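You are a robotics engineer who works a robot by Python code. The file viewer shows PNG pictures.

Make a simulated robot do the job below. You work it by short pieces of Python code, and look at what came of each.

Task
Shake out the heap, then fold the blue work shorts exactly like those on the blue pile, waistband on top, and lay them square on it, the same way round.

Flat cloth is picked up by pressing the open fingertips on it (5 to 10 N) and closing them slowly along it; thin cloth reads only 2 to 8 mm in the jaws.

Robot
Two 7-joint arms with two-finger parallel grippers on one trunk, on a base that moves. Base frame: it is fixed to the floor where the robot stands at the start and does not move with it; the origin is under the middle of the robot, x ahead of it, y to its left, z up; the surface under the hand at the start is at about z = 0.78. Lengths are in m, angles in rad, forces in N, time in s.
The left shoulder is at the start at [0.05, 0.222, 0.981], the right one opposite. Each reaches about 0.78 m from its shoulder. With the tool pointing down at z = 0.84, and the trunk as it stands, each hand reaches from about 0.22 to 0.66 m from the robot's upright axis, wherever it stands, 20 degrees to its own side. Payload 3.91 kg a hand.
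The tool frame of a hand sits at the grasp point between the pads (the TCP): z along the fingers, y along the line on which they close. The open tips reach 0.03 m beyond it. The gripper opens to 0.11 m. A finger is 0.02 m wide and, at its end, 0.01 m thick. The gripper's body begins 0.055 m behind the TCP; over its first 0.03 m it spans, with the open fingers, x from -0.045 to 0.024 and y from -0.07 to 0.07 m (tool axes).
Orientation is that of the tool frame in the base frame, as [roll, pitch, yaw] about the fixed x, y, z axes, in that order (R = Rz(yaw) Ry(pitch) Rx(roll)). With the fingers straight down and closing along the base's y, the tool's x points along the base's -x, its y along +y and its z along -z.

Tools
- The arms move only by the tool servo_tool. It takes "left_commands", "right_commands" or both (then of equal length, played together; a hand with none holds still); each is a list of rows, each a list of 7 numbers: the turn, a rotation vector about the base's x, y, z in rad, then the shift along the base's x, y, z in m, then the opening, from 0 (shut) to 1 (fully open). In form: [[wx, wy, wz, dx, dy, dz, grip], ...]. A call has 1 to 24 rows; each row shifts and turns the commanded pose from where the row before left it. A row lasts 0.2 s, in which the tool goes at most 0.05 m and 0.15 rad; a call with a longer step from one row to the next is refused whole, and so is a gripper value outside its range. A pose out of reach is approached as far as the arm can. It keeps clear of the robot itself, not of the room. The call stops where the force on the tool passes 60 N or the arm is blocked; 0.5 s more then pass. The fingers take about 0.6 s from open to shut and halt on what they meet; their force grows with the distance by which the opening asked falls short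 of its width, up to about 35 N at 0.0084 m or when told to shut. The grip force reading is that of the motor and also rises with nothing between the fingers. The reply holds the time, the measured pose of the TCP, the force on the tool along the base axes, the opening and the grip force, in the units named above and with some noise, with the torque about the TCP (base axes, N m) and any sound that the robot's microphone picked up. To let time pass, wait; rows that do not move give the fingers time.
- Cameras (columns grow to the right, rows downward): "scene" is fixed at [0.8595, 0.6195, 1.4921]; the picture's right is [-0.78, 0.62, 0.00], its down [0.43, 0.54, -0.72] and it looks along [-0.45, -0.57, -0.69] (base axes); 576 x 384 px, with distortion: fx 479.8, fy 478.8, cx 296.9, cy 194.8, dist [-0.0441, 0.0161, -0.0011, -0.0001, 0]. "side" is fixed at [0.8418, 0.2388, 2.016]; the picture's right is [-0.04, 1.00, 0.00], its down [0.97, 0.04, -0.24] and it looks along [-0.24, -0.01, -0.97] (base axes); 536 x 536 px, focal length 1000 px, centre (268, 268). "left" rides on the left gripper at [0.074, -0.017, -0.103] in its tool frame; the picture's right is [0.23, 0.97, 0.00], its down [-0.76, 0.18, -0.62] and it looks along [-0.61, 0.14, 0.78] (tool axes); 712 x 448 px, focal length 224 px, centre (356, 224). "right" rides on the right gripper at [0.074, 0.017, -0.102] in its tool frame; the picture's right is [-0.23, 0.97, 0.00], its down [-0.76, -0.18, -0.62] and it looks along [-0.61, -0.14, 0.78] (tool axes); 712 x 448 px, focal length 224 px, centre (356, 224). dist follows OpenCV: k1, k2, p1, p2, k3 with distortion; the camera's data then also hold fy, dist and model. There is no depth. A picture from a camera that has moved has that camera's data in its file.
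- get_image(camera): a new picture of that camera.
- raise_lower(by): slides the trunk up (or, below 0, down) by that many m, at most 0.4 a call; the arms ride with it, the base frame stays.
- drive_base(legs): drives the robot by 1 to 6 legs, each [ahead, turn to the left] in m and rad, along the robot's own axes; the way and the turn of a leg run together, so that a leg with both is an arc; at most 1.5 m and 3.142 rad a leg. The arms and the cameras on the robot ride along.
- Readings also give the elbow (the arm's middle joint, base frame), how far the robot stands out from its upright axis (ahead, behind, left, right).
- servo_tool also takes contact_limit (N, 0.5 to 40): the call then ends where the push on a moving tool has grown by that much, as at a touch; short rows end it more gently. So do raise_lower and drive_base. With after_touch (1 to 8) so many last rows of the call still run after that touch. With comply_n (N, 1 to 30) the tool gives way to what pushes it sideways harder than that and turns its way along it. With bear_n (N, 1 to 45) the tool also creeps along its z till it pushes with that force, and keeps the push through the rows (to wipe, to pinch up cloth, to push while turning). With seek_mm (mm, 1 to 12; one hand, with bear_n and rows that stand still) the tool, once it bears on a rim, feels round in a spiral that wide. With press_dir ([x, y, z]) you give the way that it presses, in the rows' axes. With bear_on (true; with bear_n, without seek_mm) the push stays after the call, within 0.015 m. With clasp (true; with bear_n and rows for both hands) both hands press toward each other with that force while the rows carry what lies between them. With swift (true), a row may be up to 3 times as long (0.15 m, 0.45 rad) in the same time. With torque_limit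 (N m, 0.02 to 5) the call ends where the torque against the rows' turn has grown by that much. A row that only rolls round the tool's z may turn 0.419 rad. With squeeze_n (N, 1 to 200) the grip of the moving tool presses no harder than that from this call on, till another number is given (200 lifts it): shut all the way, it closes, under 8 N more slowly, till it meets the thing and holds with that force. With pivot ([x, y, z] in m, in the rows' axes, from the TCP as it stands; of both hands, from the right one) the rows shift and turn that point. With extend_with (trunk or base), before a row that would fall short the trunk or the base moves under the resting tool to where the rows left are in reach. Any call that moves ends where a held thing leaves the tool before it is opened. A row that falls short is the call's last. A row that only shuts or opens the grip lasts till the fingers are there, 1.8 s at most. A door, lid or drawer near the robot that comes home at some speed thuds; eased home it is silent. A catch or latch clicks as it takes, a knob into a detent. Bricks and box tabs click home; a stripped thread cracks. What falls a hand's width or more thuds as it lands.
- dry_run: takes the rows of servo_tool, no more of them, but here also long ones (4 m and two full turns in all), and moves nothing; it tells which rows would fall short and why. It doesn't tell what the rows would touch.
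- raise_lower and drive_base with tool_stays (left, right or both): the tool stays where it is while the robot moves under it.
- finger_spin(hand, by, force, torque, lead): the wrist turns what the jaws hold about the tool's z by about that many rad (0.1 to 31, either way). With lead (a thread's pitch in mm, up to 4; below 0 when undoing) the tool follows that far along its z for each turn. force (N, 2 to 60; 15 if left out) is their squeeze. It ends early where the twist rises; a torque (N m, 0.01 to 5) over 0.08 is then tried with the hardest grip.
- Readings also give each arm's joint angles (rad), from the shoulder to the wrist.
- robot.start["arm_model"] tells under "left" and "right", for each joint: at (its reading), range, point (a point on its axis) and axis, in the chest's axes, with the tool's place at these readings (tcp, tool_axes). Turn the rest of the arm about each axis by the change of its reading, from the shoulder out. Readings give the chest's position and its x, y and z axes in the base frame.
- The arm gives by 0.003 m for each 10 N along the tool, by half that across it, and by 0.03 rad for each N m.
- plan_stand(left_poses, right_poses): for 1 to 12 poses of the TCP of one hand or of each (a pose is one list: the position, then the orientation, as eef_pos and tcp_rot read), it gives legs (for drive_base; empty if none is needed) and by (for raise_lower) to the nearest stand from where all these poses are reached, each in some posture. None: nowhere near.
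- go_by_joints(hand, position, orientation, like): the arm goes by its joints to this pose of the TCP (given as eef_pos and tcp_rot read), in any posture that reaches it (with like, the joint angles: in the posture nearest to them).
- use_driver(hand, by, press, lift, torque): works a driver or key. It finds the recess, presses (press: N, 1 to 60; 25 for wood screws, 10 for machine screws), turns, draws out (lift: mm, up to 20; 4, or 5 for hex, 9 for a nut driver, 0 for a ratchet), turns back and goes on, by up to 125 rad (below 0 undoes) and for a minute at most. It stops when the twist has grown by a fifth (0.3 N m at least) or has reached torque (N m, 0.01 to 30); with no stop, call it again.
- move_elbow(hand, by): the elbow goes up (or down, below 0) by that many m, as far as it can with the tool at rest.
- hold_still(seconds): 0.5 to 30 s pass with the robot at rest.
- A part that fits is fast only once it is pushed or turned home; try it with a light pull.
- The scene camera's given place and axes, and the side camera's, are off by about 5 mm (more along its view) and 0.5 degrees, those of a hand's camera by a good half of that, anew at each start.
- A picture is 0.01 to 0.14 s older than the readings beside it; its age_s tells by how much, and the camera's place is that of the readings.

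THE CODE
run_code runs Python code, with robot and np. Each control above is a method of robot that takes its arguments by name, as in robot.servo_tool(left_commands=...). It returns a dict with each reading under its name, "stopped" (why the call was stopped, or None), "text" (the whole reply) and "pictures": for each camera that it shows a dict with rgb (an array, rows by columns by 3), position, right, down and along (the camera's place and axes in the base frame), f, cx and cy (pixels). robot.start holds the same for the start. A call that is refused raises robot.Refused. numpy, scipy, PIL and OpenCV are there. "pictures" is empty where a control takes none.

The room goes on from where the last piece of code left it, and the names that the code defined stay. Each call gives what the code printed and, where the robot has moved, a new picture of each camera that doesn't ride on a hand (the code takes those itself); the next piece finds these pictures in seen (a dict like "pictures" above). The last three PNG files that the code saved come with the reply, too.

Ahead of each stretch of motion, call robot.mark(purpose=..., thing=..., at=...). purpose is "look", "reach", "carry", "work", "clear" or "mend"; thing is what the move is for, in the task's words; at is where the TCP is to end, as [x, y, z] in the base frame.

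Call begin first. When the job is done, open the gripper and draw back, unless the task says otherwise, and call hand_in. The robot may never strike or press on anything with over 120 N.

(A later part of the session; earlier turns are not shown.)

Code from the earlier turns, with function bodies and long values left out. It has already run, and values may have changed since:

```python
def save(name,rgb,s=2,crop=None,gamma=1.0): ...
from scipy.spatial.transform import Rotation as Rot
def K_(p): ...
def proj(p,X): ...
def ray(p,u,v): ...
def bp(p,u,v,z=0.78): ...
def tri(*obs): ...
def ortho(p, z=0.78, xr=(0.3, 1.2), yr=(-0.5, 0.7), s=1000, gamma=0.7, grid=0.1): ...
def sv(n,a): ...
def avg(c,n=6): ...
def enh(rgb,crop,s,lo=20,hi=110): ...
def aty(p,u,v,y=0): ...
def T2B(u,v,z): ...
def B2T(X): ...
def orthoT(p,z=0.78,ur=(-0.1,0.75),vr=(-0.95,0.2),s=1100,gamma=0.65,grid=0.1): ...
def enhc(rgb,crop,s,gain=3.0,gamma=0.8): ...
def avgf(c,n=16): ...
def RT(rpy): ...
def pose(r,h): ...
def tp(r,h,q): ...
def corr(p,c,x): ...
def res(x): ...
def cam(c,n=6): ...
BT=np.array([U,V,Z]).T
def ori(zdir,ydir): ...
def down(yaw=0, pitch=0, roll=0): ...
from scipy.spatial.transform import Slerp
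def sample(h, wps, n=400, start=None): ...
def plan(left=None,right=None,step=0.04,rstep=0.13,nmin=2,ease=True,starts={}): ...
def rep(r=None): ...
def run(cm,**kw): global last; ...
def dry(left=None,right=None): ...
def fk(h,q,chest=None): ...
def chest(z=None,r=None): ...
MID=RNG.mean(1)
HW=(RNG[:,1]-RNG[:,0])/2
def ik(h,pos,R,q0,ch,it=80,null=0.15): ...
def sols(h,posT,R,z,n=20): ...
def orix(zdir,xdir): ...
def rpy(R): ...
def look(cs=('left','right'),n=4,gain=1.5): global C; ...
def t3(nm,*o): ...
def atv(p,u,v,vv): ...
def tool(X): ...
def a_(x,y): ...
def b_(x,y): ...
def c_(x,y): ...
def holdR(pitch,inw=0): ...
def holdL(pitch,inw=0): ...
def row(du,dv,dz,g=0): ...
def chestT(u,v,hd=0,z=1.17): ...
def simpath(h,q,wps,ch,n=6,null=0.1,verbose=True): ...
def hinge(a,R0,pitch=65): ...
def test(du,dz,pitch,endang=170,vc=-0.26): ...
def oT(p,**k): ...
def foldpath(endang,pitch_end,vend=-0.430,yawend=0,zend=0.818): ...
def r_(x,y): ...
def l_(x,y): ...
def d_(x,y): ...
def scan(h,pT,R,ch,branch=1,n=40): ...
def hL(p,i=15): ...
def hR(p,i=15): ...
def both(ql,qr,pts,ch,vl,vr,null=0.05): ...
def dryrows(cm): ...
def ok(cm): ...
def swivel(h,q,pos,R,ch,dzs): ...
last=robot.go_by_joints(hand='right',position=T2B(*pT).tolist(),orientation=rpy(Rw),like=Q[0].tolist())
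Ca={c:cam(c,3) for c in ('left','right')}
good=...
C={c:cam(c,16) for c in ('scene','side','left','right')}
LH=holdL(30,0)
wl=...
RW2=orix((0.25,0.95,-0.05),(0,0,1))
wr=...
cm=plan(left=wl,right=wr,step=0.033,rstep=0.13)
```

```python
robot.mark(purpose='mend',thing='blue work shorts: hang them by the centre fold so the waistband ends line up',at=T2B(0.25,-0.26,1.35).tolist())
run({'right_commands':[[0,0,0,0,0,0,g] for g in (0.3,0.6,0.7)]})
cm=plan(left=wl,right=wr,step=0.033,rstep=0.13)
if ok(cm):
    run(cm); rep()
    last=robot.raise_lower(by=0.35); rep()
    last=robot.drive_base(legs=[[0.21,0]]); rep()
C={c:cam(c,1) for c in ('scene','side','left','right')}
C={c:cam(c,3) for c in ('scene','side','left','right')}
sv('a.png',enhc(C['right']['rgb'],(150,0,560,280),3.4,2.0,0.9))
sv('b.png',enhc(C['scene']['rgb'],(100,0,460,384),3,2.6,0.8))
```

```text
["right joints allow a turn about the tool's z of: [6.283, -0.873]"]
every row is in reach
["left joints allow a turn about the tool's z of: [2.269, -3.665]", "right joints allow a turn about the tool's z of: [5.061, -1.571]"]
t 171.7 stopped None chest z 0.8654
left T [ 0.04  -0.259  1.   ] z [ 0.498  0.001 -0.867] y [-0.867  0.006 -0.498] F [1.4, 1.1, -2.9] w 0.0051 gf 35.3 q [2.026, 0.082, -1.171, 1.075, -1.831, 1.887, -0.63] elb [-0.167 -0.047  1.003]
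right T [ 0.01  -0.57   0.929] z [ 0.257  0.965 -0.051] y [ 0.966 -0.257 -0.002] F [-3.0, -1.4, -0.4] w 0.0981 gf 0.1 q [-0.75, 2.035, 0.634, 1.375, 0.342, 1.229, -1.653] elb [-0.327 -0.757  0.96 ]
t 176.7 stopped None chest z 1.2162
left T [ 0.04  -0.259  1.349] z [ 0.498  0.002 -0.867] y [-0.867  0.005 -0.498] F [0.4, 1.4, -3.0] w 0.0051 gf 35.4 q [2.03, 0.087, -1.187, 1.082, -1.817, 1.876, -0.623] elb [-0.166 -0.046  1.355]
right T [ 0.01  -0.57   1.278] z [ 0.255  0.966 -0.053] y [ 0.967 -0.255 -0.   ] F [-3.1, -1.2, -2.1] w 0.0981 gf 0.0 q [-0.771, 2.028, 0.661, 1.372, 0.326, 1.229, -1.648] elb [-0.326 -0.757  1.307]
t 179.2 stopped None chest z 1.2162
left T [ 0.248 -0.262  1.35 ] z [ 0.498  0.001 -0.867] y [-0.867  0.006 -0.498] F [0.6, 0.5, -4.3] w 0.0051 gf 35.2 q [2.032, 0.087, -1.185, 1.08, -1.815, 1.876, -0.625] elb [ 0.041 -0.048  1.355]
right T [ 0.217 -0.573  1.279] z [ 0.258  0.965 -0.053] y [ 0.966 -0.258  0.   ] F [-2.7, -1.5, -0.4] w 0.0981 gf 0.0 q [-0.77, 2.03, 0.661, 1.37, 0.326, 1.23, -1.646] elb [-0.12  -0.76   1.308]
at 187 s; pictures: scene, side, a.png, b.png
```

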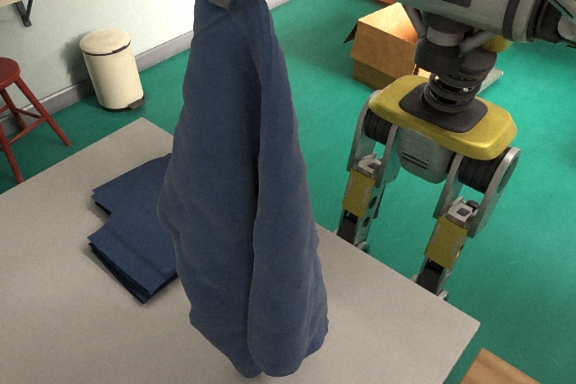

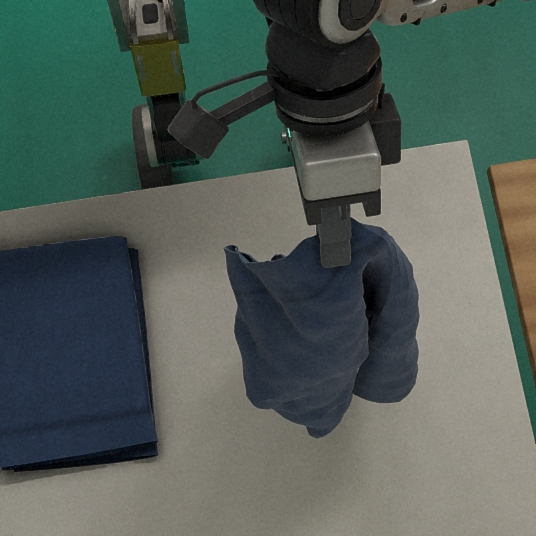

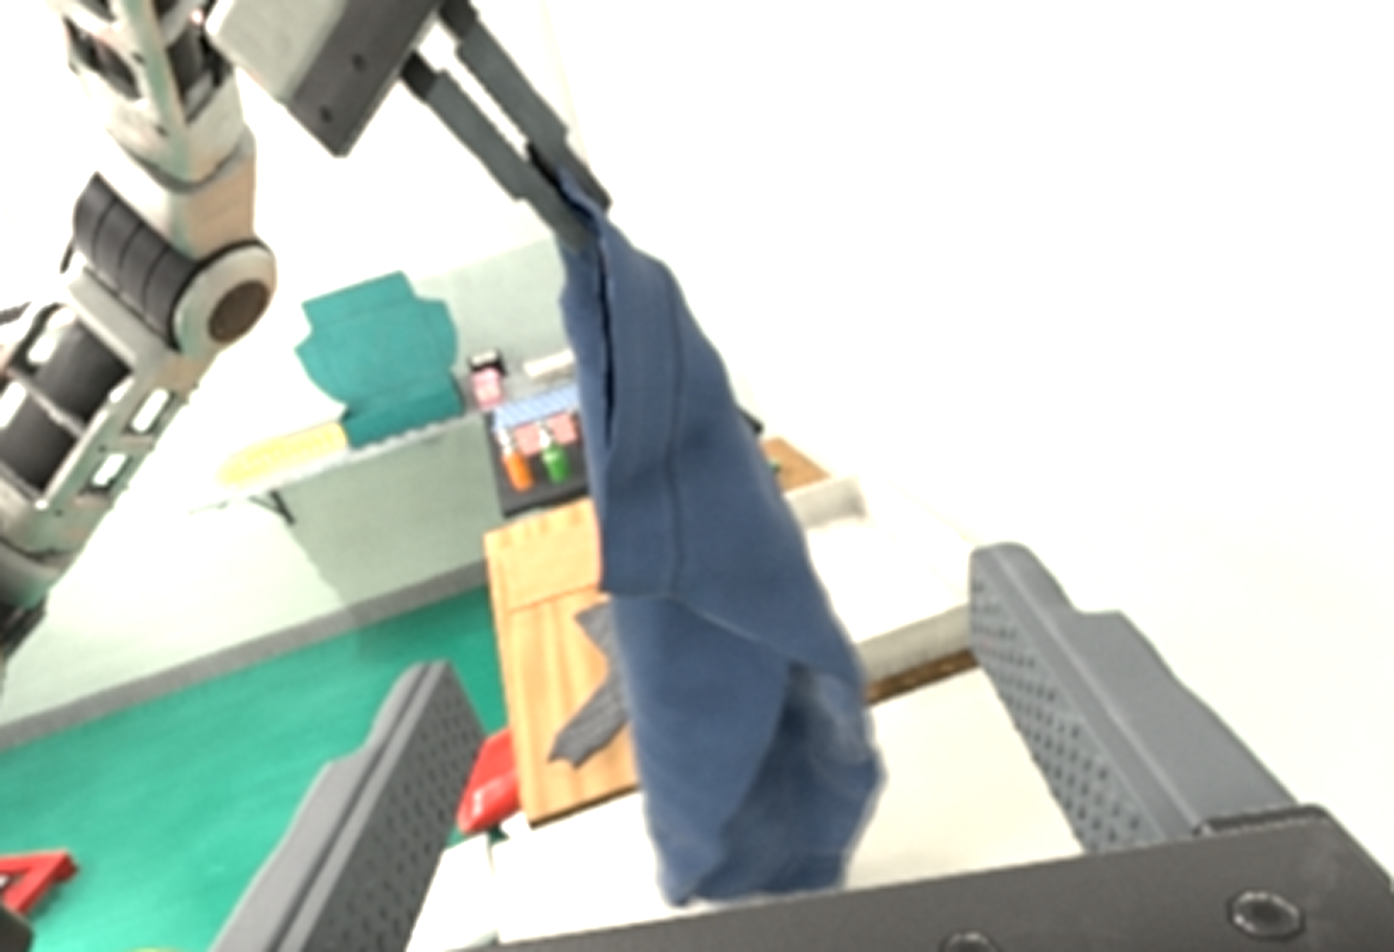

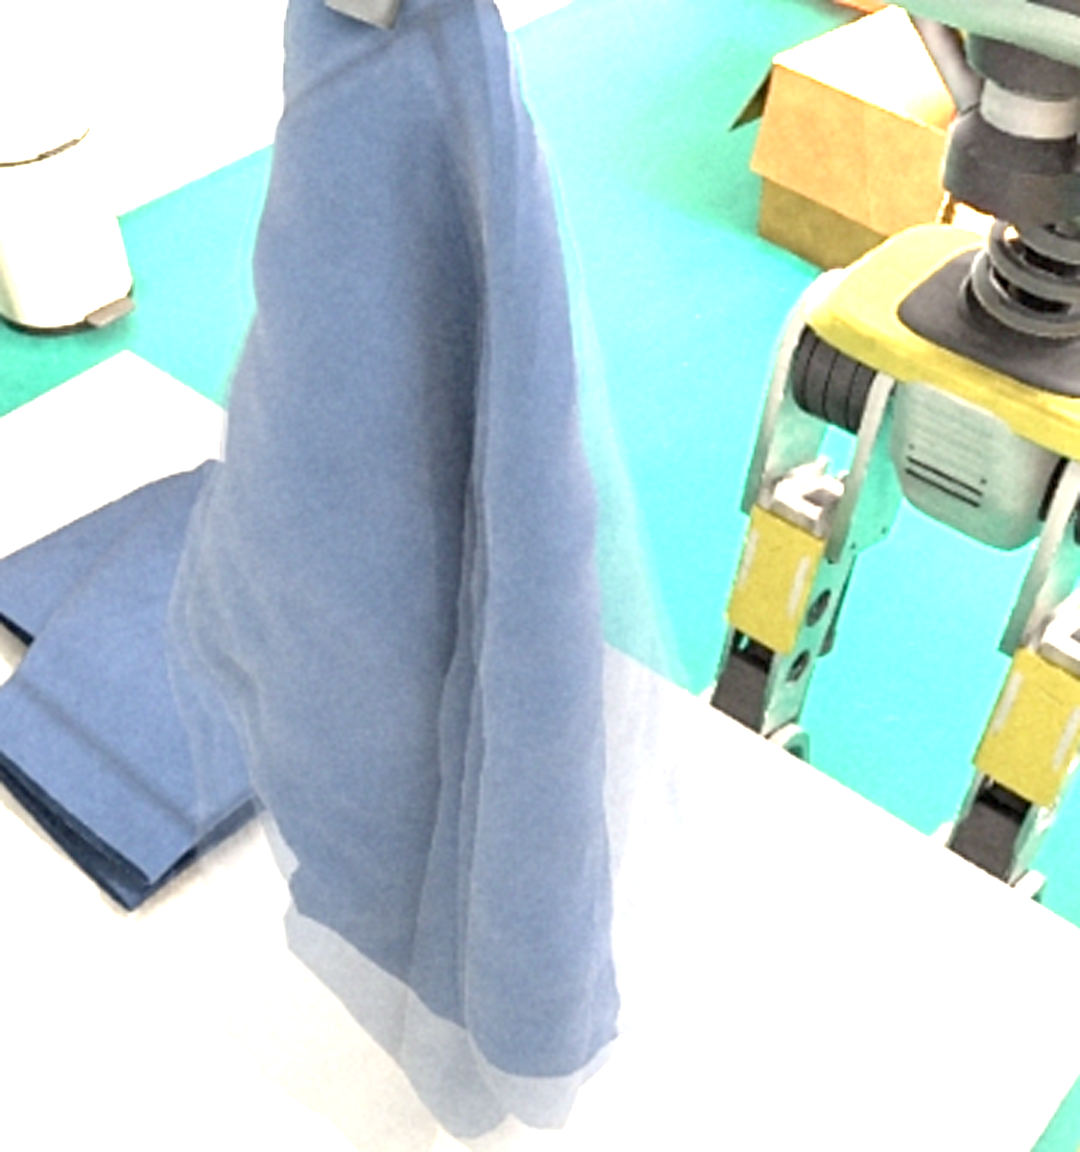

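```python
C={c:cam(c,8) for c in ('scene','side','left','right')}
sv('a.png',enhc(C['right']['rgb'],(290,40,430,270),6,2.6,0.8))
sv('b.png',enhc(C['side']['rgb'],(200,200,430,450),5.5,3.0,0.8))
sv('c.png',enhc(C['left']['rgb'],(100,0,612,280),2.7,2.0,0.9))
```

```text
at 190 s; pictures: a.png, b.png, c.png
```

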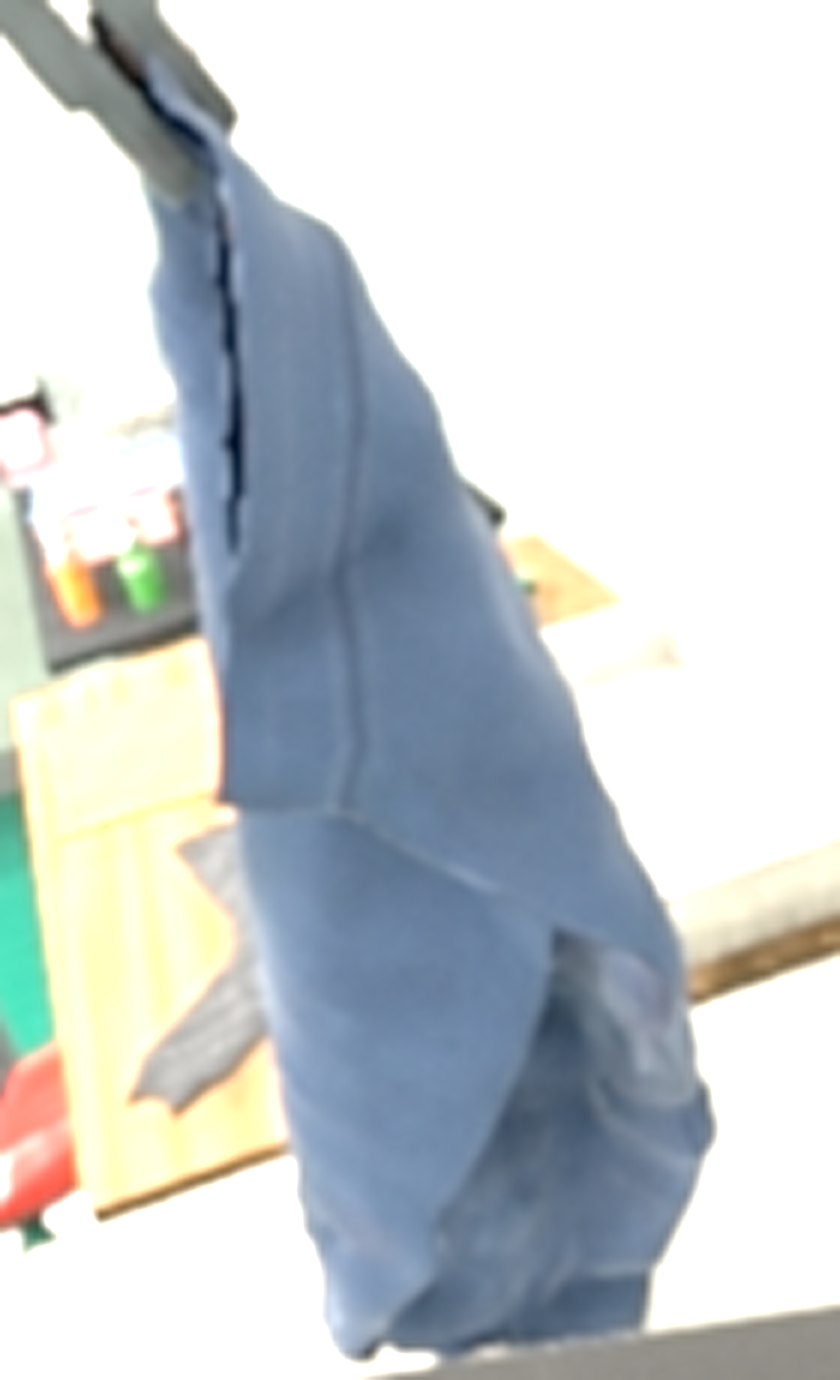

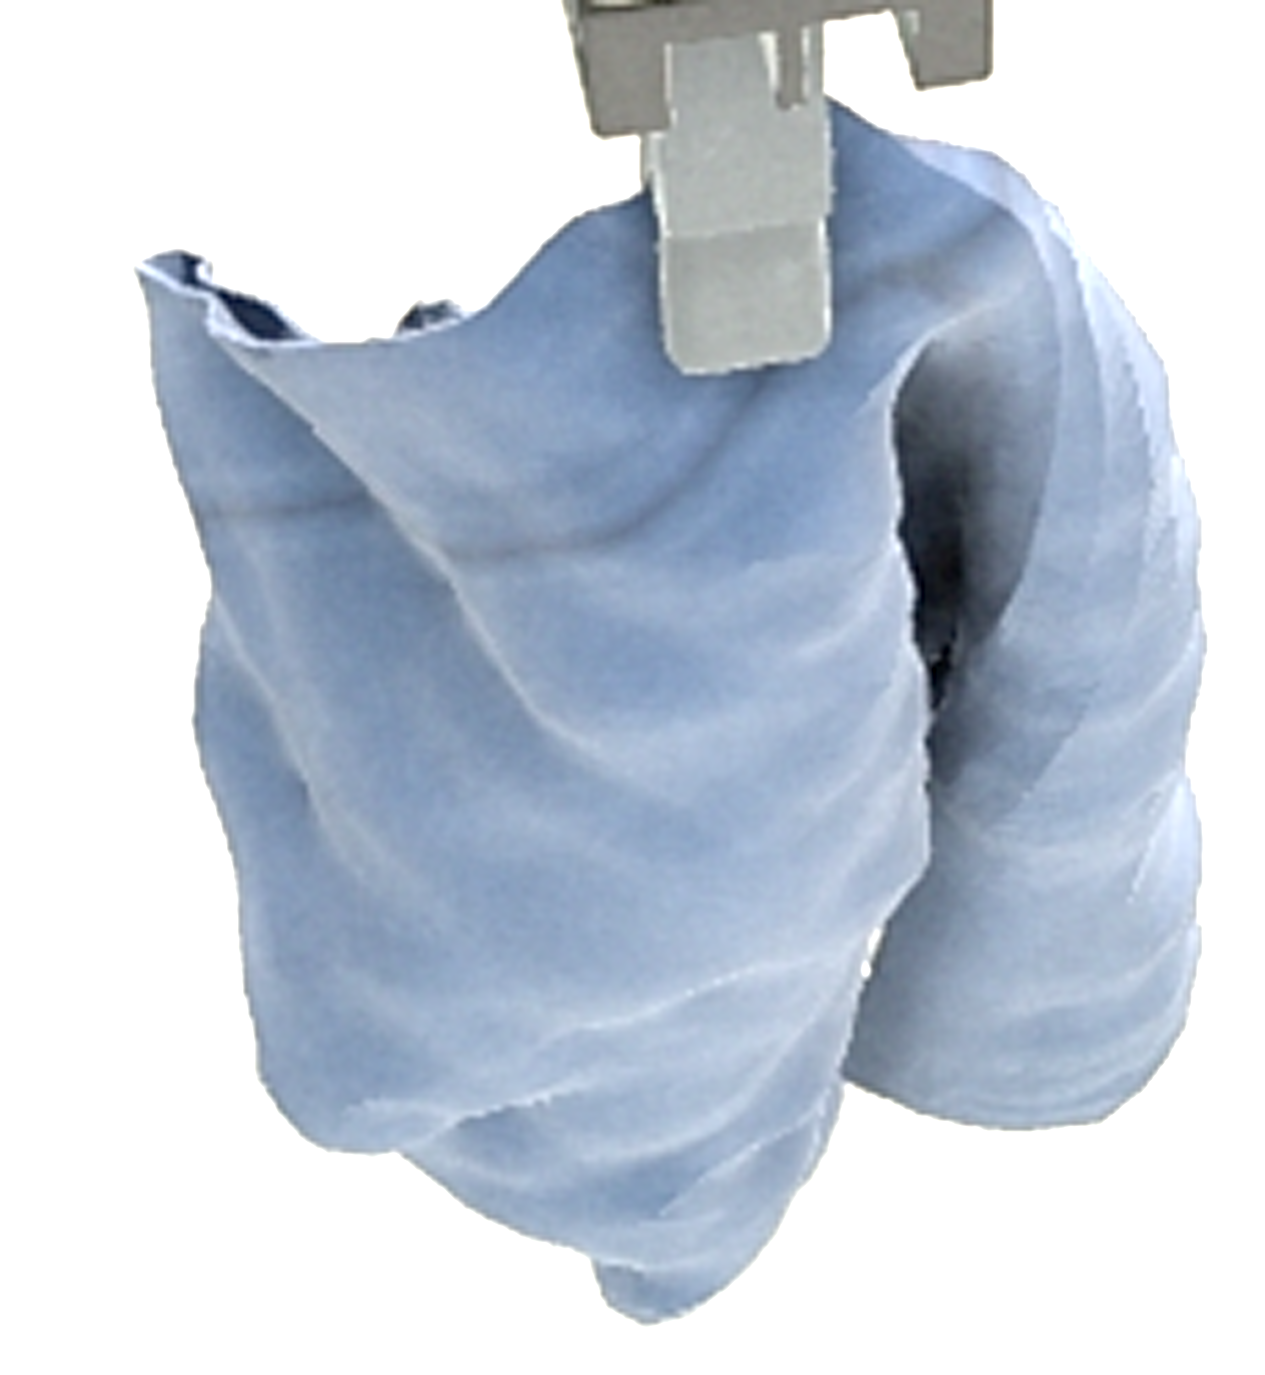

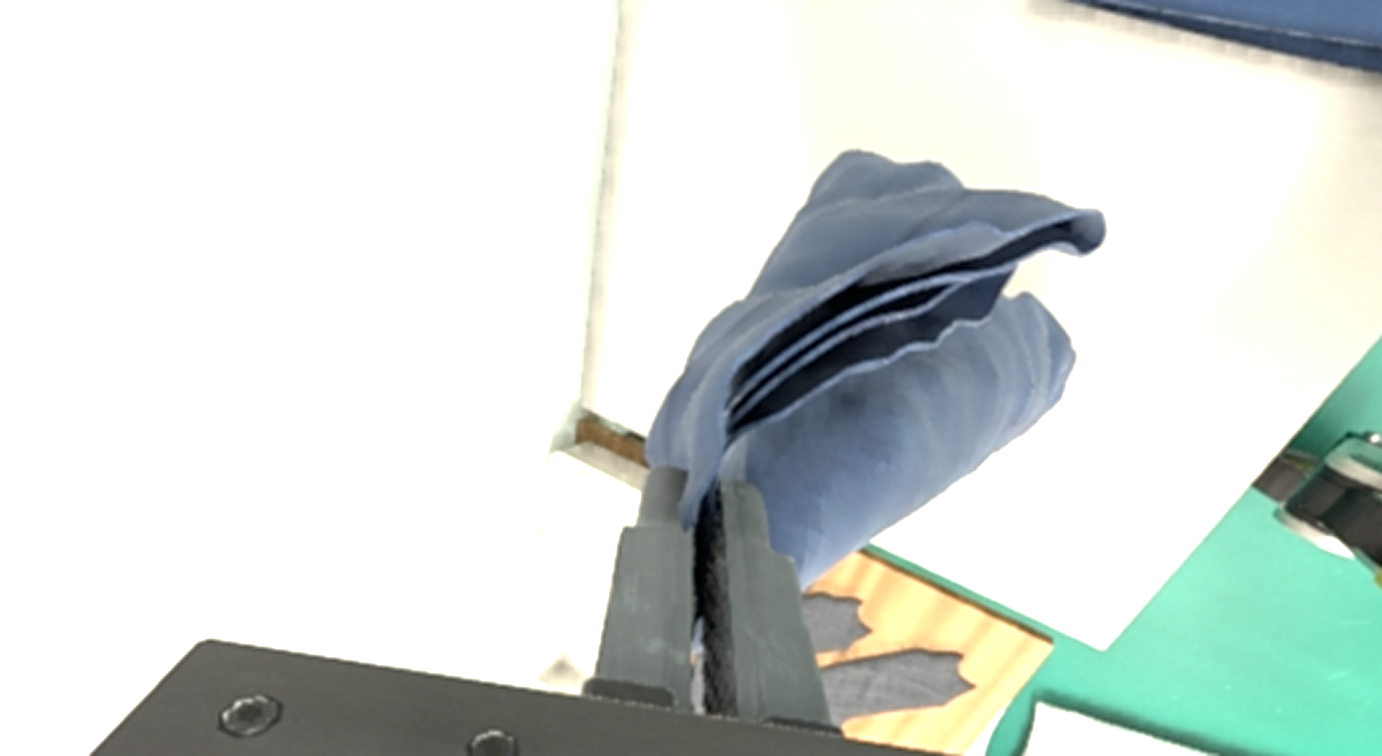

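```python
Ll,Rl,Ds,Ss=C['left'],C['right'],C['side'],C['scene']
def r_(x,y): return (Rl,290+x/6,40+y/6)
def l_(x,y): return (Ll,100+x/2.7,y/2.7)
def d_(x,y): return (Ds,200+x/5.5,200+y/5.5)
t3('B corner',r_(222,800),d_(137,268),l_(1098,218))
t3('B seam',r_(345,808),d_(203,515))
t3('B kink',r_(232,600),d_(215,335),l_(985,228))
t3('A?',d_(430,302),l_(1015,268))
t3('A? 2',d_(430,302),l_(990,320))
t3('A? 3',d_(430,302),l_(950,322))
print(B2T(Ll['position']))
sv('c.png',enhc(C['left']['rgb'],(350,50,530,190),8,2.6,0.8))
```

```text
B corner [ 0.214 -0.338  1.199] [0.0009, 0.0007, 0.0015]
B seam [ 0.247 -0.333  1.182] [0.0026, 0.0026]
B kink [ 0.236 -0.328  1.245] [0.004, 0.0014, 0.0027]
A? [ 0.229 -0.308  1.212] [0.0125, 0.0125]
A? 2 [ 0.229 -0.3    1.206] [0.0049, 0.0049]
A? 3 [ 0.237 -0.3    1.238] [0.0042, 0.0042]
[ 0.215 -0.333  1.443]
at 190 s; pictures: c.png
```

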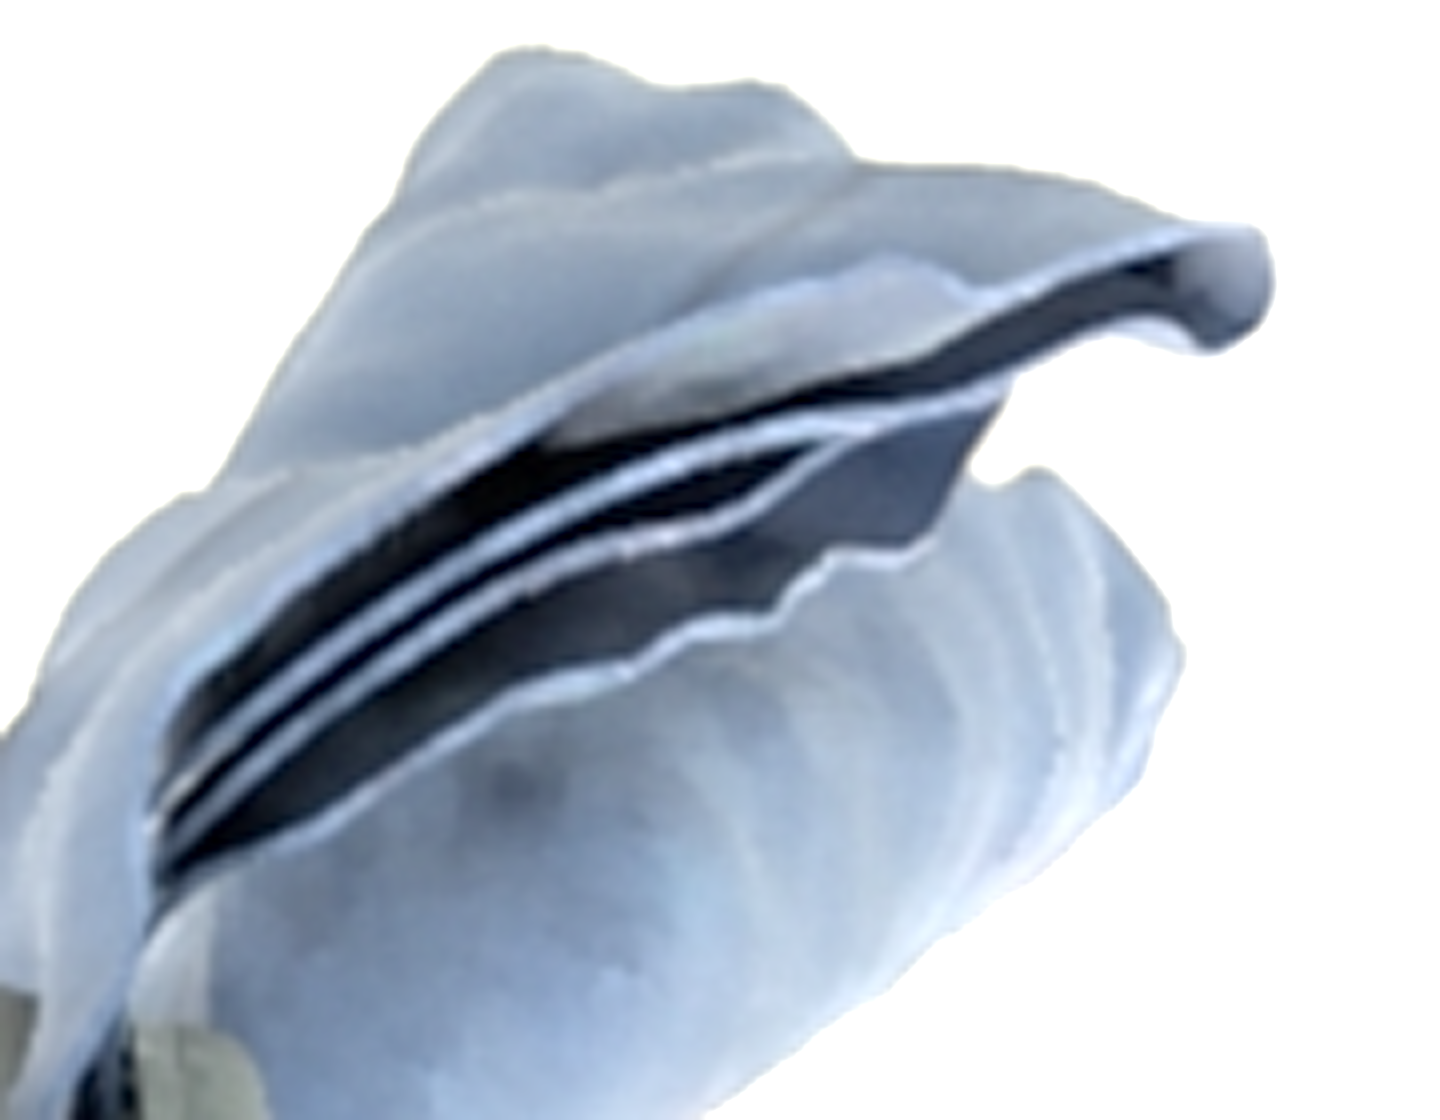

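```python
for zd in [(0.88,0.25,0.35),(0.85,0.4,0.35),(0.9,0.35,0.15),(0.75,0.3,0.6),(0.8,0.55,0.25)]:
    zd=np.array(zd)/np.linalg.norm(zd); Rq=orix(zd,(-0.3,0,1)); g=np.array([0.245,-0.322,1.2])
    wr=[((0.15,-0.46,1.19),Slerp([0,1],Rot.from_matrix([pose(last,'right')[1],Rq]))(0.6).as_matrix(),0.7),(g-0.08*zd,Rq,0.6),(g,Rq,0.6)]
    wr+=[((0.255,-0.38,1.26),Slerp([0,1],Rot.from_matrix([Rq,holdR(35,50)]))(0.5).as_matrix(),0),((0.25,-0.41,1.33),holdR(35,50),0)]
    print(zd,end=' '); ok(plan(right=wr,step=0.04))
```

```text
[0.898 0.255 0.357] every row is in reach
[0.848 0.399 0.349] every row is in reach
[0.921 0.358 0.153] every row is in reach
[0.745 0.298 0.596] right hand would fall short: row 6, 7, 8, 9, 10 (row 6: joint 1, 7 at its end (1 is at the shoulder); short by 0.025 m and 0.122 rad; another posture of the arm reaches the last pose; with extend_with the robot looks for a place from which the rows are in reac
[0.798 0.549 0.249] right hand would fall short: row 5, 6, 7, 8, 9 (row 5: joint 1, 7 at its end (1 is at the shoulder); short by 0.01 m and 0.035 rad; another posture of the arm reaches the last pose; with extend_with the robot looks for a place from which the rows are in reach)
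at 190 s; pictures: scene, side
```

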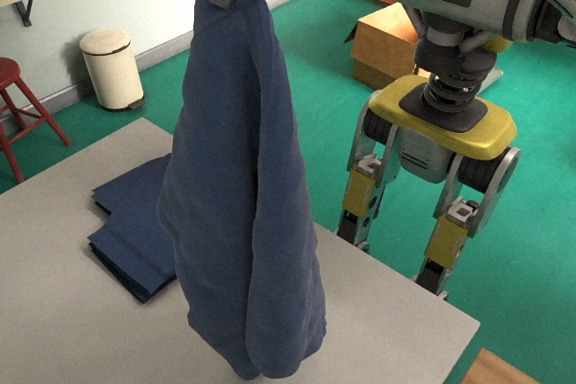

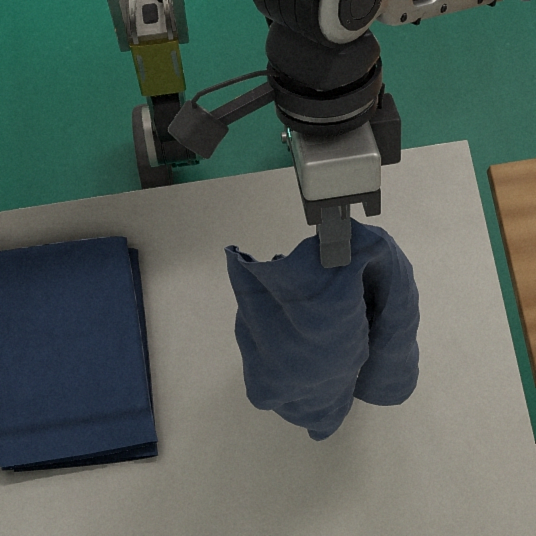

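```python
zd=np.array((0.92,0.22,0.3)); zd/=np.linalg.norm(zd); Rq=orix(zd,(-0.3,0,1)); g=np.array([0.245,-0.322,1.2])
wr=[((0.15,-0.46,1.19),Slerp([0,1],Rot.from_matrix([pose(last,'right')[1],Rq]))(0.6).as_matrix(),0.7),(g-0.085*zd,Rq,0.6)]
full=wr+[(g,Rq,0.6),((0.255,-0.38,1.26),Slerp([0,1],Rot.from_matrix([Rq,holdR(35,50)]))(0.5).as_matrix(),0),((0.25,-0.41,1.33),holdR(35,50),0)]
cm=plan(right=wr,step=0.04)
if ok(plan(right=full,step=0.04)) and ok(cm):
    robot.mark(purpose='reach',thing='both ends of the waistband together',at=T2B(*g).tolist())
    run(cm); rep()
C={c:cam(c,6) for c in ('scene','side','left','right')}
sv('a.png',enhc(C['right']['rgb'],(220,0,500,280),4.5,2.4,0.8))
sv('c.png',enhc(C['left']['rgb'],(330,20,620,220),5,2.4,0.8))
```

```text
right hand would fall short: row 6, 7, 8, 9, 10, 24 (row 6: joint 7 at its end (1 is at the shoulder); short by 0.026 m and 0.122 rad; another posture of the arm reaches the last pose; with extend_with the robot looks for a place from which the rows are in rea
at 190 s; pictures: scene, side, a.png, c.png
```

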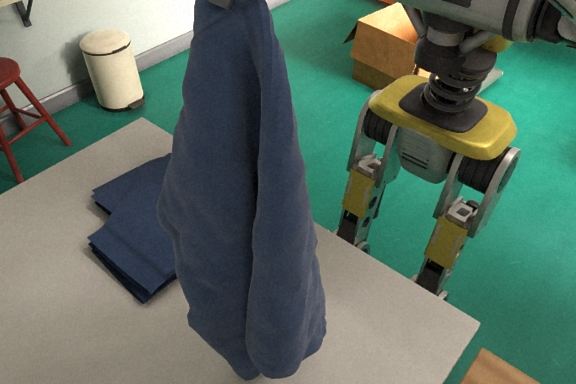

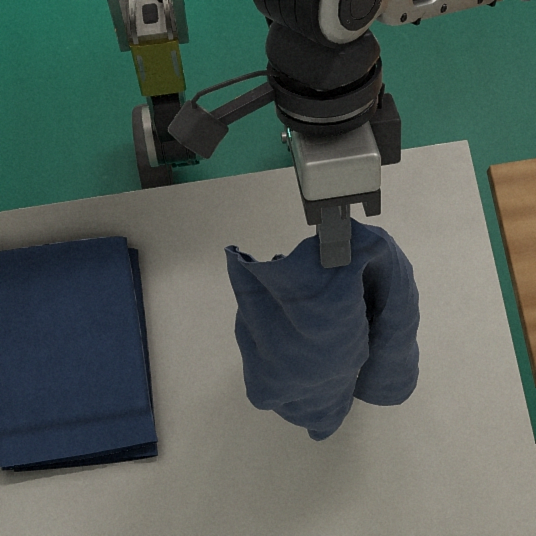

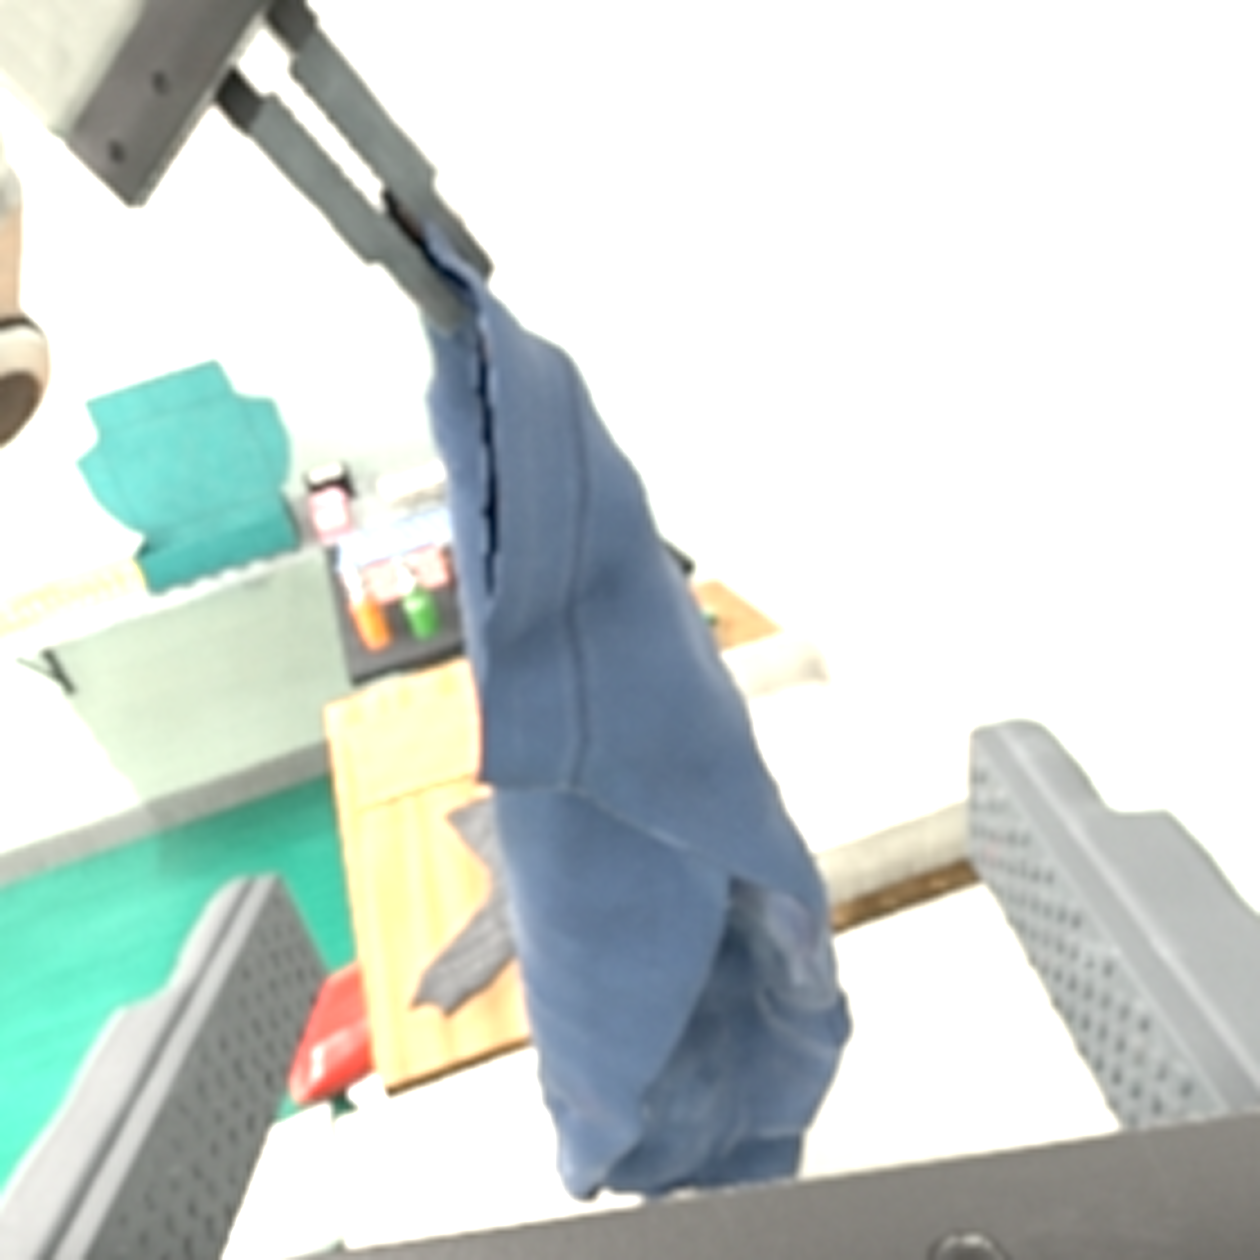

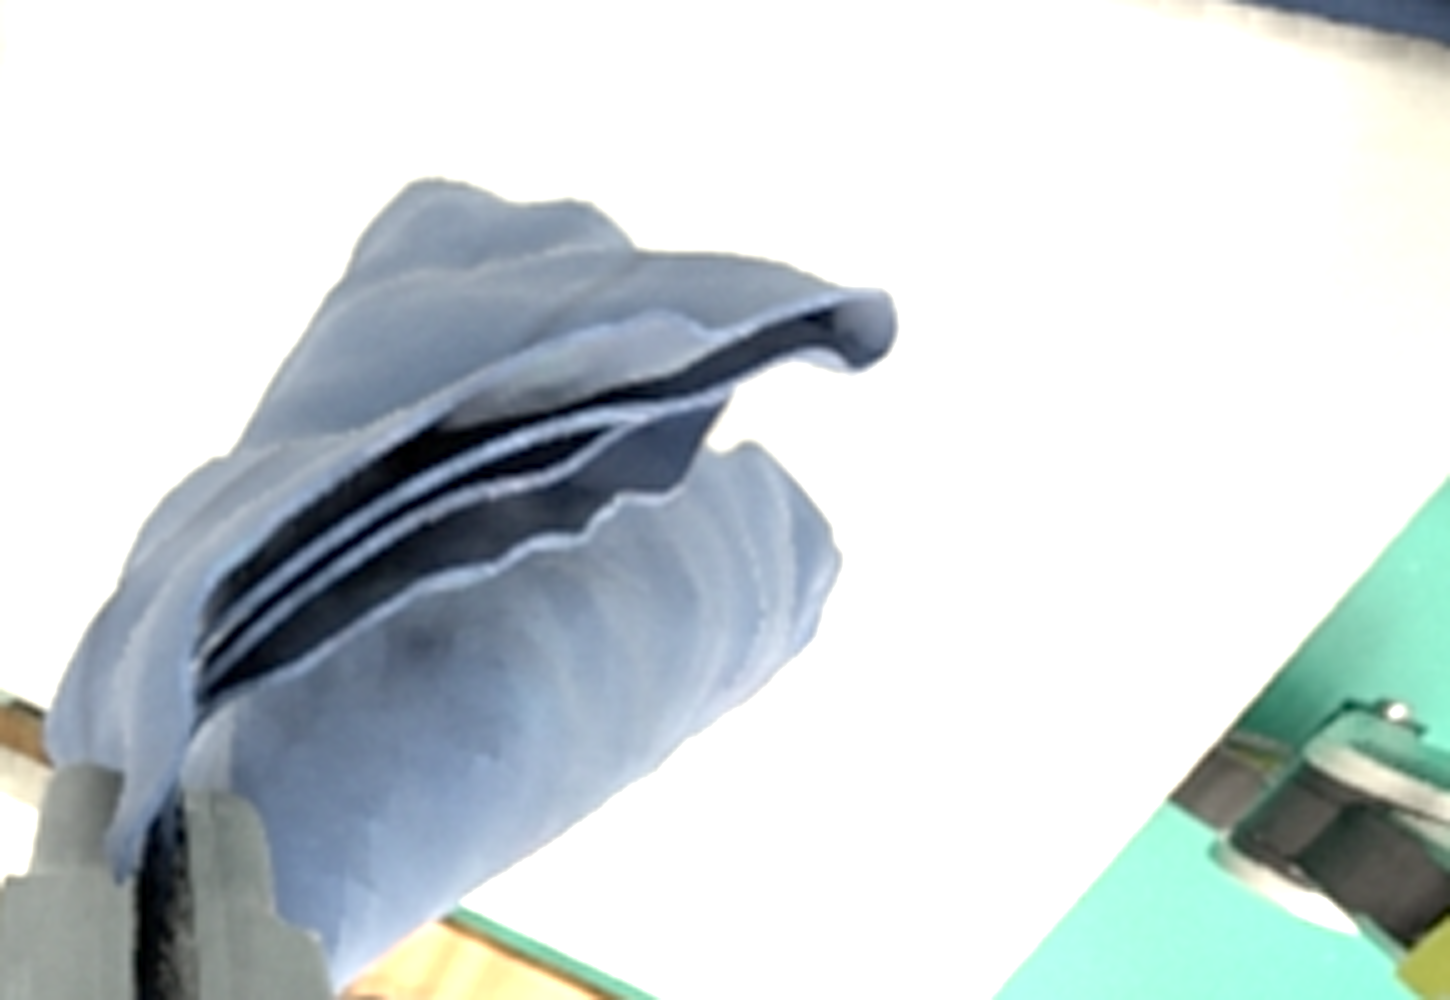

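```python
pre=g-0.085*zd
rng=np.random.default_rng(0); cand=[]
for i in range(30):
    q0=np.array([rng.uniform(0,1.5),rng.uniform(0,1),rng.uniform(-1.5,0),2.2,rng.uniform(-2.8,0),rng.uniform(.2,1),rng.uniform(-2,0.5)])
    q,ep,er,el=ik('right',T2B(*pre),Rq,q0,chest(),it=40,null=0.0 if i%2 else 0.05)
    if ep<0.002 and er<0.02: cand.append((np.min(HW-np.abs(q-MID)),q,B2T(el)))
cand.sort(key=lambda o:-o[0])
for m,q,el in cand[:12]: print('%.2f'%m,q.round(2),el)
```

```text
0.17 [ 1.44  0.65 -1.87  2.34 -0.66 -1.56 -1.44] [ 0.017 -0.664  1.177]
0.17 [ 1.35  0.66 -1.78  2.34 -0.68 -1.52 -1.49] [ 0.011 -0.668  1.159]
0.17 [ 1.3   0.67 -1.73  2.34 -0.7  -1.49 -1.52] [ 0.007 -0.67   1.148]
0.17 [ 1.04  0.68 -1.47  2.34 -0.75 -1.35 -1.68] [-0.018 -0.671  1.094]
0.17 [ 1.    0.67 -1.43  2.34 -0.76 -1.33 -1.71] [-0.022 -0.67   1.086]
0.17 [ 0.88  0.65 -1.31  2.34 -0.78 -1.26 -1.78] [-0.035 -0.665  1.062]
0.17 [ 0.87  0.65 -1.3   2.34 -0.78 -1.25 -1.79] [-0.036 -0.665  1.06 ]
0.17 [ 0.65  0.58 -1.08  2.34 -0.8  -1.11 -1.94] [-0.066 -0.648  1.015]
0.17 [ 0.61  0.56 -1.05  2.34 -0.8  -1.09 -1.97] [-0.071 -0.644  1.009]
0.17 [ 0.6   0.56 -1.04  2.34 -0.8  -1.07 -1.98] [-0.073 -0.642  1.006]
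0.17 [ 0.49  0.49 -0.93  2.34 -0.8  -0.99 -2.07] [-0.091 -0.626  0.984]
0.17 [ 0.36  0.4  -0.81  2.34 -0.77 -0.88 -2.21] [-0.116 -0.601  0.959]
at 190 s; pictures: none, as the robot has not moved
```

```python
Qp=ik('right',T2B(*pre),Rq,[1.0,0.67,-1.43,2.34,-0.76,-1.33,-1.71],chest(),null=0.0)[0]
q0=np.array(last['right_joint angles'])
for s in np.linspace(0,1,9):
    p,R,pts,_=fk('right',q0+(Qp-q0)*s,chest()); print('tip',B2T(p+0.03*R[:,2]),'cam',B2T(p+R@[0.074,0.017,-0.102]),'wr',B2T(pts[5]))
Qg=ik('right',T2B(*g),Rq,Qp,chest(),null=0.0)[0]
Qh=ik('right',T2B(0.25,-0.41,1.33),holdR(35,50),[1.9,0.7,-1.5,1.5,-0.8,1.2,-1.0],chest(),null=0.0)[0]
print(Qg.round(2),Qh.round(2))
for s in np.linspace(0,1,7):
    p,R,pts,_=fk('right',Qg+(Qh-Qg)*s,chest()); print(B2T(p),'z',BT.T@R[:,2],'y',BT.T@R[:,1])
```

```text
tip [ 0.225 -0.544  1.278] cam [ 0.209 -0.672  1.359] wr [ 0.169 -0.757  1.289]
tip [ 0.247 -0.617  1.218] cam [ 0.19  -0.724  1.31 ] wr [ 0.12  -0.794  1.249]
tip [ 0.256 -0.668  1.15 ] cam [ 0.173 -0.75   1.249] wr [ 0.084 -0.799  1.192]
tip [ 0.262 -0.677  1.087] cam [ 0.166 -0.739  1.187] wr [ 0.067 -0.769  1.133]
tip [ 0.273 -0.641  1.045] cam [ 0.167 -0.689  1.144] wr [ 0.067 -0.706  1.087]
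tip [ 0.283 -0.57   1.038] cam [ 0.168 -0.61   1.13 ] wr [ 0.071 -0.621  1.067]
tip [ 0.279 -0.482  1.068] cam [ 0.154 -0.521  1.146] wr [ 0.064 -0.528  1.072]
tip [ 0.25  -0.398  1.123] cam [ 0.115 -0.439  1.18 ] wr [ 0.037 -0.444  1.094]
tip [ 0.194 -0.334  1.183] cam [ 0.052 -0.38   1.215] wr [-0.01  -0.383  1.117]
[ 1.13  0.57 -1.36  2.07 -0.62 -1.16 -1.67] [ 1.96  0.83 -1.43  1.46 -0.92  1.08 -1.18]
[ 0.245 -0.322  1.2  ] z [0.927 0.222 0.302] y [ 0.212 -0.975  0.064]
[ 0.259 -0.294  1.246] z [0.792 0.473 0.387] y [ 0.412 -0.881  0.232]
[ 0.264 -0.278  1.277] z [0.638 0.688 0.344] y [ 0.55  -0.721  0.422]
[ 0.266 -0.28   1.296] z [0.51  0.839 0.189] y [ 0.634 -0.516  0.577]
[ 0.267 -0.303  1.306] z [ 0.429  0.902 -0.038] y [ 0.691 -0.301  0.658]
[ 0.263 -0.347  1.316] z [ 0.39   0.874 -0.291] y [ 0.748 -0.117  0.653]
[ 0.25 -0.41  1.33] z [ 0.369  0.766 -0.527] y [0.819 0.    0.574]
at 190 s; pictures: none, as the robot has not moved
```

```python
robot.mark(purpose='reach',thing='both ends of the waistband together',at=T2B(*g).tolist())
last=robot.go_by_joints(hand='right',position=T2B(*pre).tolist(),orientation=rpy(Rq),like=Qp.tolist()); rep()
C={c:cam(c,6) for c in ('scene','side','left','right')}
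sv('a.png',enhc(C['right']['rgb'],(220,0,500,280),4.5,2.4,0.8))
sv('c.png',enhc(C['left']['rgb'],(330,20,620,220),5,2.4,0.8))
```

```text
Traceback (most recent call last):
  File "code71", line 3, in <module>
    last=robot.go_by_joints(hand='right',position=T2B(*pre).tolist(),orientation=rpy(Rq),like=Qp.tolist()); rep()
Refused: it found no way there; nothing moved
at 190 s; pictures: scene, side
```

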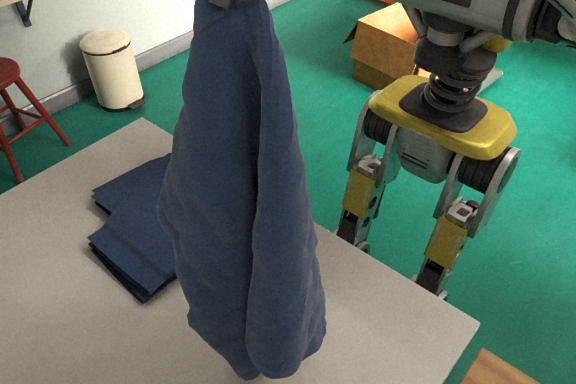

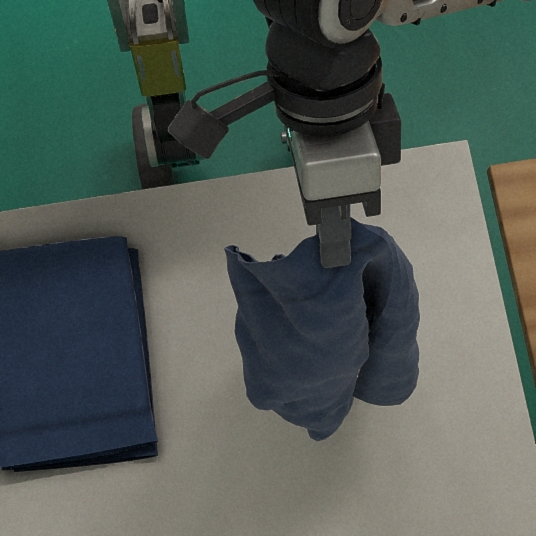

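```python
R0=pose(last,'right')[1]
best=[]
for zd_ in [(0.92,0.22,0.3),(0.88,0.25,0.35),(0.92,0.25,0.15)]:
  z_=np.array(zd_)/np.linalg.norm(zd_); Rq_=orix(z_,(-0.3,0,1))
  for mid,fr in [((0.15,-0.46,1.19),0.6),((0.17,-0.46,1.19),0.3),((0.16,-0.42,1.19),0.3),((0.19,-0.48,1.18),0.7),((0.17,-0.42,1.16),0.5)]:
    wr=[(mid,Slerp([0,1],Rot.from_matrix([R0,Rq_]))(fr).as_matrix(),0.7),(g-0.085*z_,Rq_,0.6)]
    c1=plan(right=wr,step=0.04); c2=plan(right=wr+[(g,Rq_,0.6)],step=0.04)
    t1,t2=dryrows(c1),dryrows(c2)
    print(zd_,mid,fr,len(c1['right_commands']),t1[:90],'|',t2[:60])
```

```text
(0.92, 0.22, 0.3) (0.15, -0.46, 1.19) 0.6 10 every row is in reach | every row is in reach
(0.92, 0.22, 0.3) (0.17, -0.46, 1.19) 0.3 11 right hand would fall short: row 6, 7, 8, 9, 10, 11 (row 6: joint 1, 7 at its end (1 is at | right hand would fall short: row 6, 7, 8, 9, 10, 11, 12 (row
(0.92, 0.22, 0.3) (0.16, -0.42, 1.19) 0.3 12 right hand would fall short: row 6, 7, 8, 9, 10, 11, 12 (row 6: joint 1, 7 at its end (1 i | right hand would fall short: row 6, 7, 8, 9, 10, 11, 12, 13 
(0.92, 0.22, 0.3) (0.19, -0.48, 1.18) 0.7 11 right hand would fall short: row 6, 7, 8, 9, 10, 11 (row 6: joint 1, 7 at its end (1 is at | right hand would fall short: row 6, 7, 8, 9, 10, 11 (row 6: 
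(0.92, 0.22, 0.3) (0.17, -0.42, 1.16) 0.5 11 right hand would fall short: row 5, 6, 7, 8, 9, 10, 11 (row 5: joint 1, 7 at its end (1 is | right hand would fall short: row 5, 6, 7, 8, 9, 10, 11 (row 
(0.88, 0.25, 0.35) (0.15, -0.46, 1.19) 0.6 10 right hand would fall short: row 6, 7, 8, 9, 10 (row 6: joint 1, 7 at its end (1 is at the | every row is in reach
(0.88, 0.25, 0.35) (0.17, -0.46, 1.19) 0.3 11 right hand would fall short: row 6, 7, 8, 9, 10, 11 (row 6: joint 1, 7 at its end (1 is at | right hand would fall short: row 6, 7, 8, 9, 10, 11 (row 6: 
(0.88, 0.25, 0.35) (0.16, -0.42, 1.19) 0.3 12 right hand would fall short: row 6, 7, 8, 9, 10, 11, 12 (row 6: joint 1, 7 at its end (1 i | right hand would fall short: row 6, 7, 8, 9, 10, 11, 12 (row
(0.88, 0.25, 0.35) (0.19, -0.48, 1.18) 0.7 11 right hand would fall short: row 6, 7, 8, 9, 10, 11 (row 6: joint 1, 7 at its end (1 is at | right hand would fall short: row 6, 7, 8, 9, 10, 11 (row 6: 
(0.88, 0.25, 0.35) (0.17, -0.42, 1.16) 0.5 11 right hand would fall short: row 5, 6, 7, 8, 9, 10, 11 (row 5: joint 1, 7 at its end (1 is | right hand would fall short: row 5, 6, 7, 8, 9, 10, 11 (row 
(0.92, 0.25, 0.15) (0.15, -0.46, 1.19) 0.6 10 every row is in reach | right hand would fall short: row 6, 7, 8, 9, 10 (row 6: join
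(0.92, 0.25, 0.15) (0.17, -0.46, 1.19) 0.3 11 right hand would fall short: row 6, 7, 8, 9, 10, 11 (row 6: joint 1 at its end (1 is at th | right hand would fall short: row 6, 7, 8, 9, 10, 11 (row 6: 
(0.92, 0.25, 0.15) (0.16, -0.42, 1.19) 0.3 12 right hand would fall short: row 6, 7, 8, 9, 10, 11, 12 (row 6: joint 1, 7 at its end (1 i | right hand would fall short: row 6, 7, 8, 9, 10, 11, 12 (row
(0.92, 0.25, 0.15) (0.19, -0.48, 1.18) 0.7 11 right hand would fall short: row 6, 7, 8, 9, 10, 11 (row 6: joint 1, 7 at its end (1 is at | right hand would fall short: row 6, 7, 8, 9, 10, 11 (row 6: 
(0.92, 0.25, 0.15) (0.17, -0.42, 1.16) 0.5 11 right hand would fall short: row 6, 7, 8, 9, 10, 11 (row 6: joint 1, 7 at its end (1 is at | right hand would fall short: row 5, 6, 7, 8, 9, 10, 11 (row
at 190 s; pictures: scene, side
```

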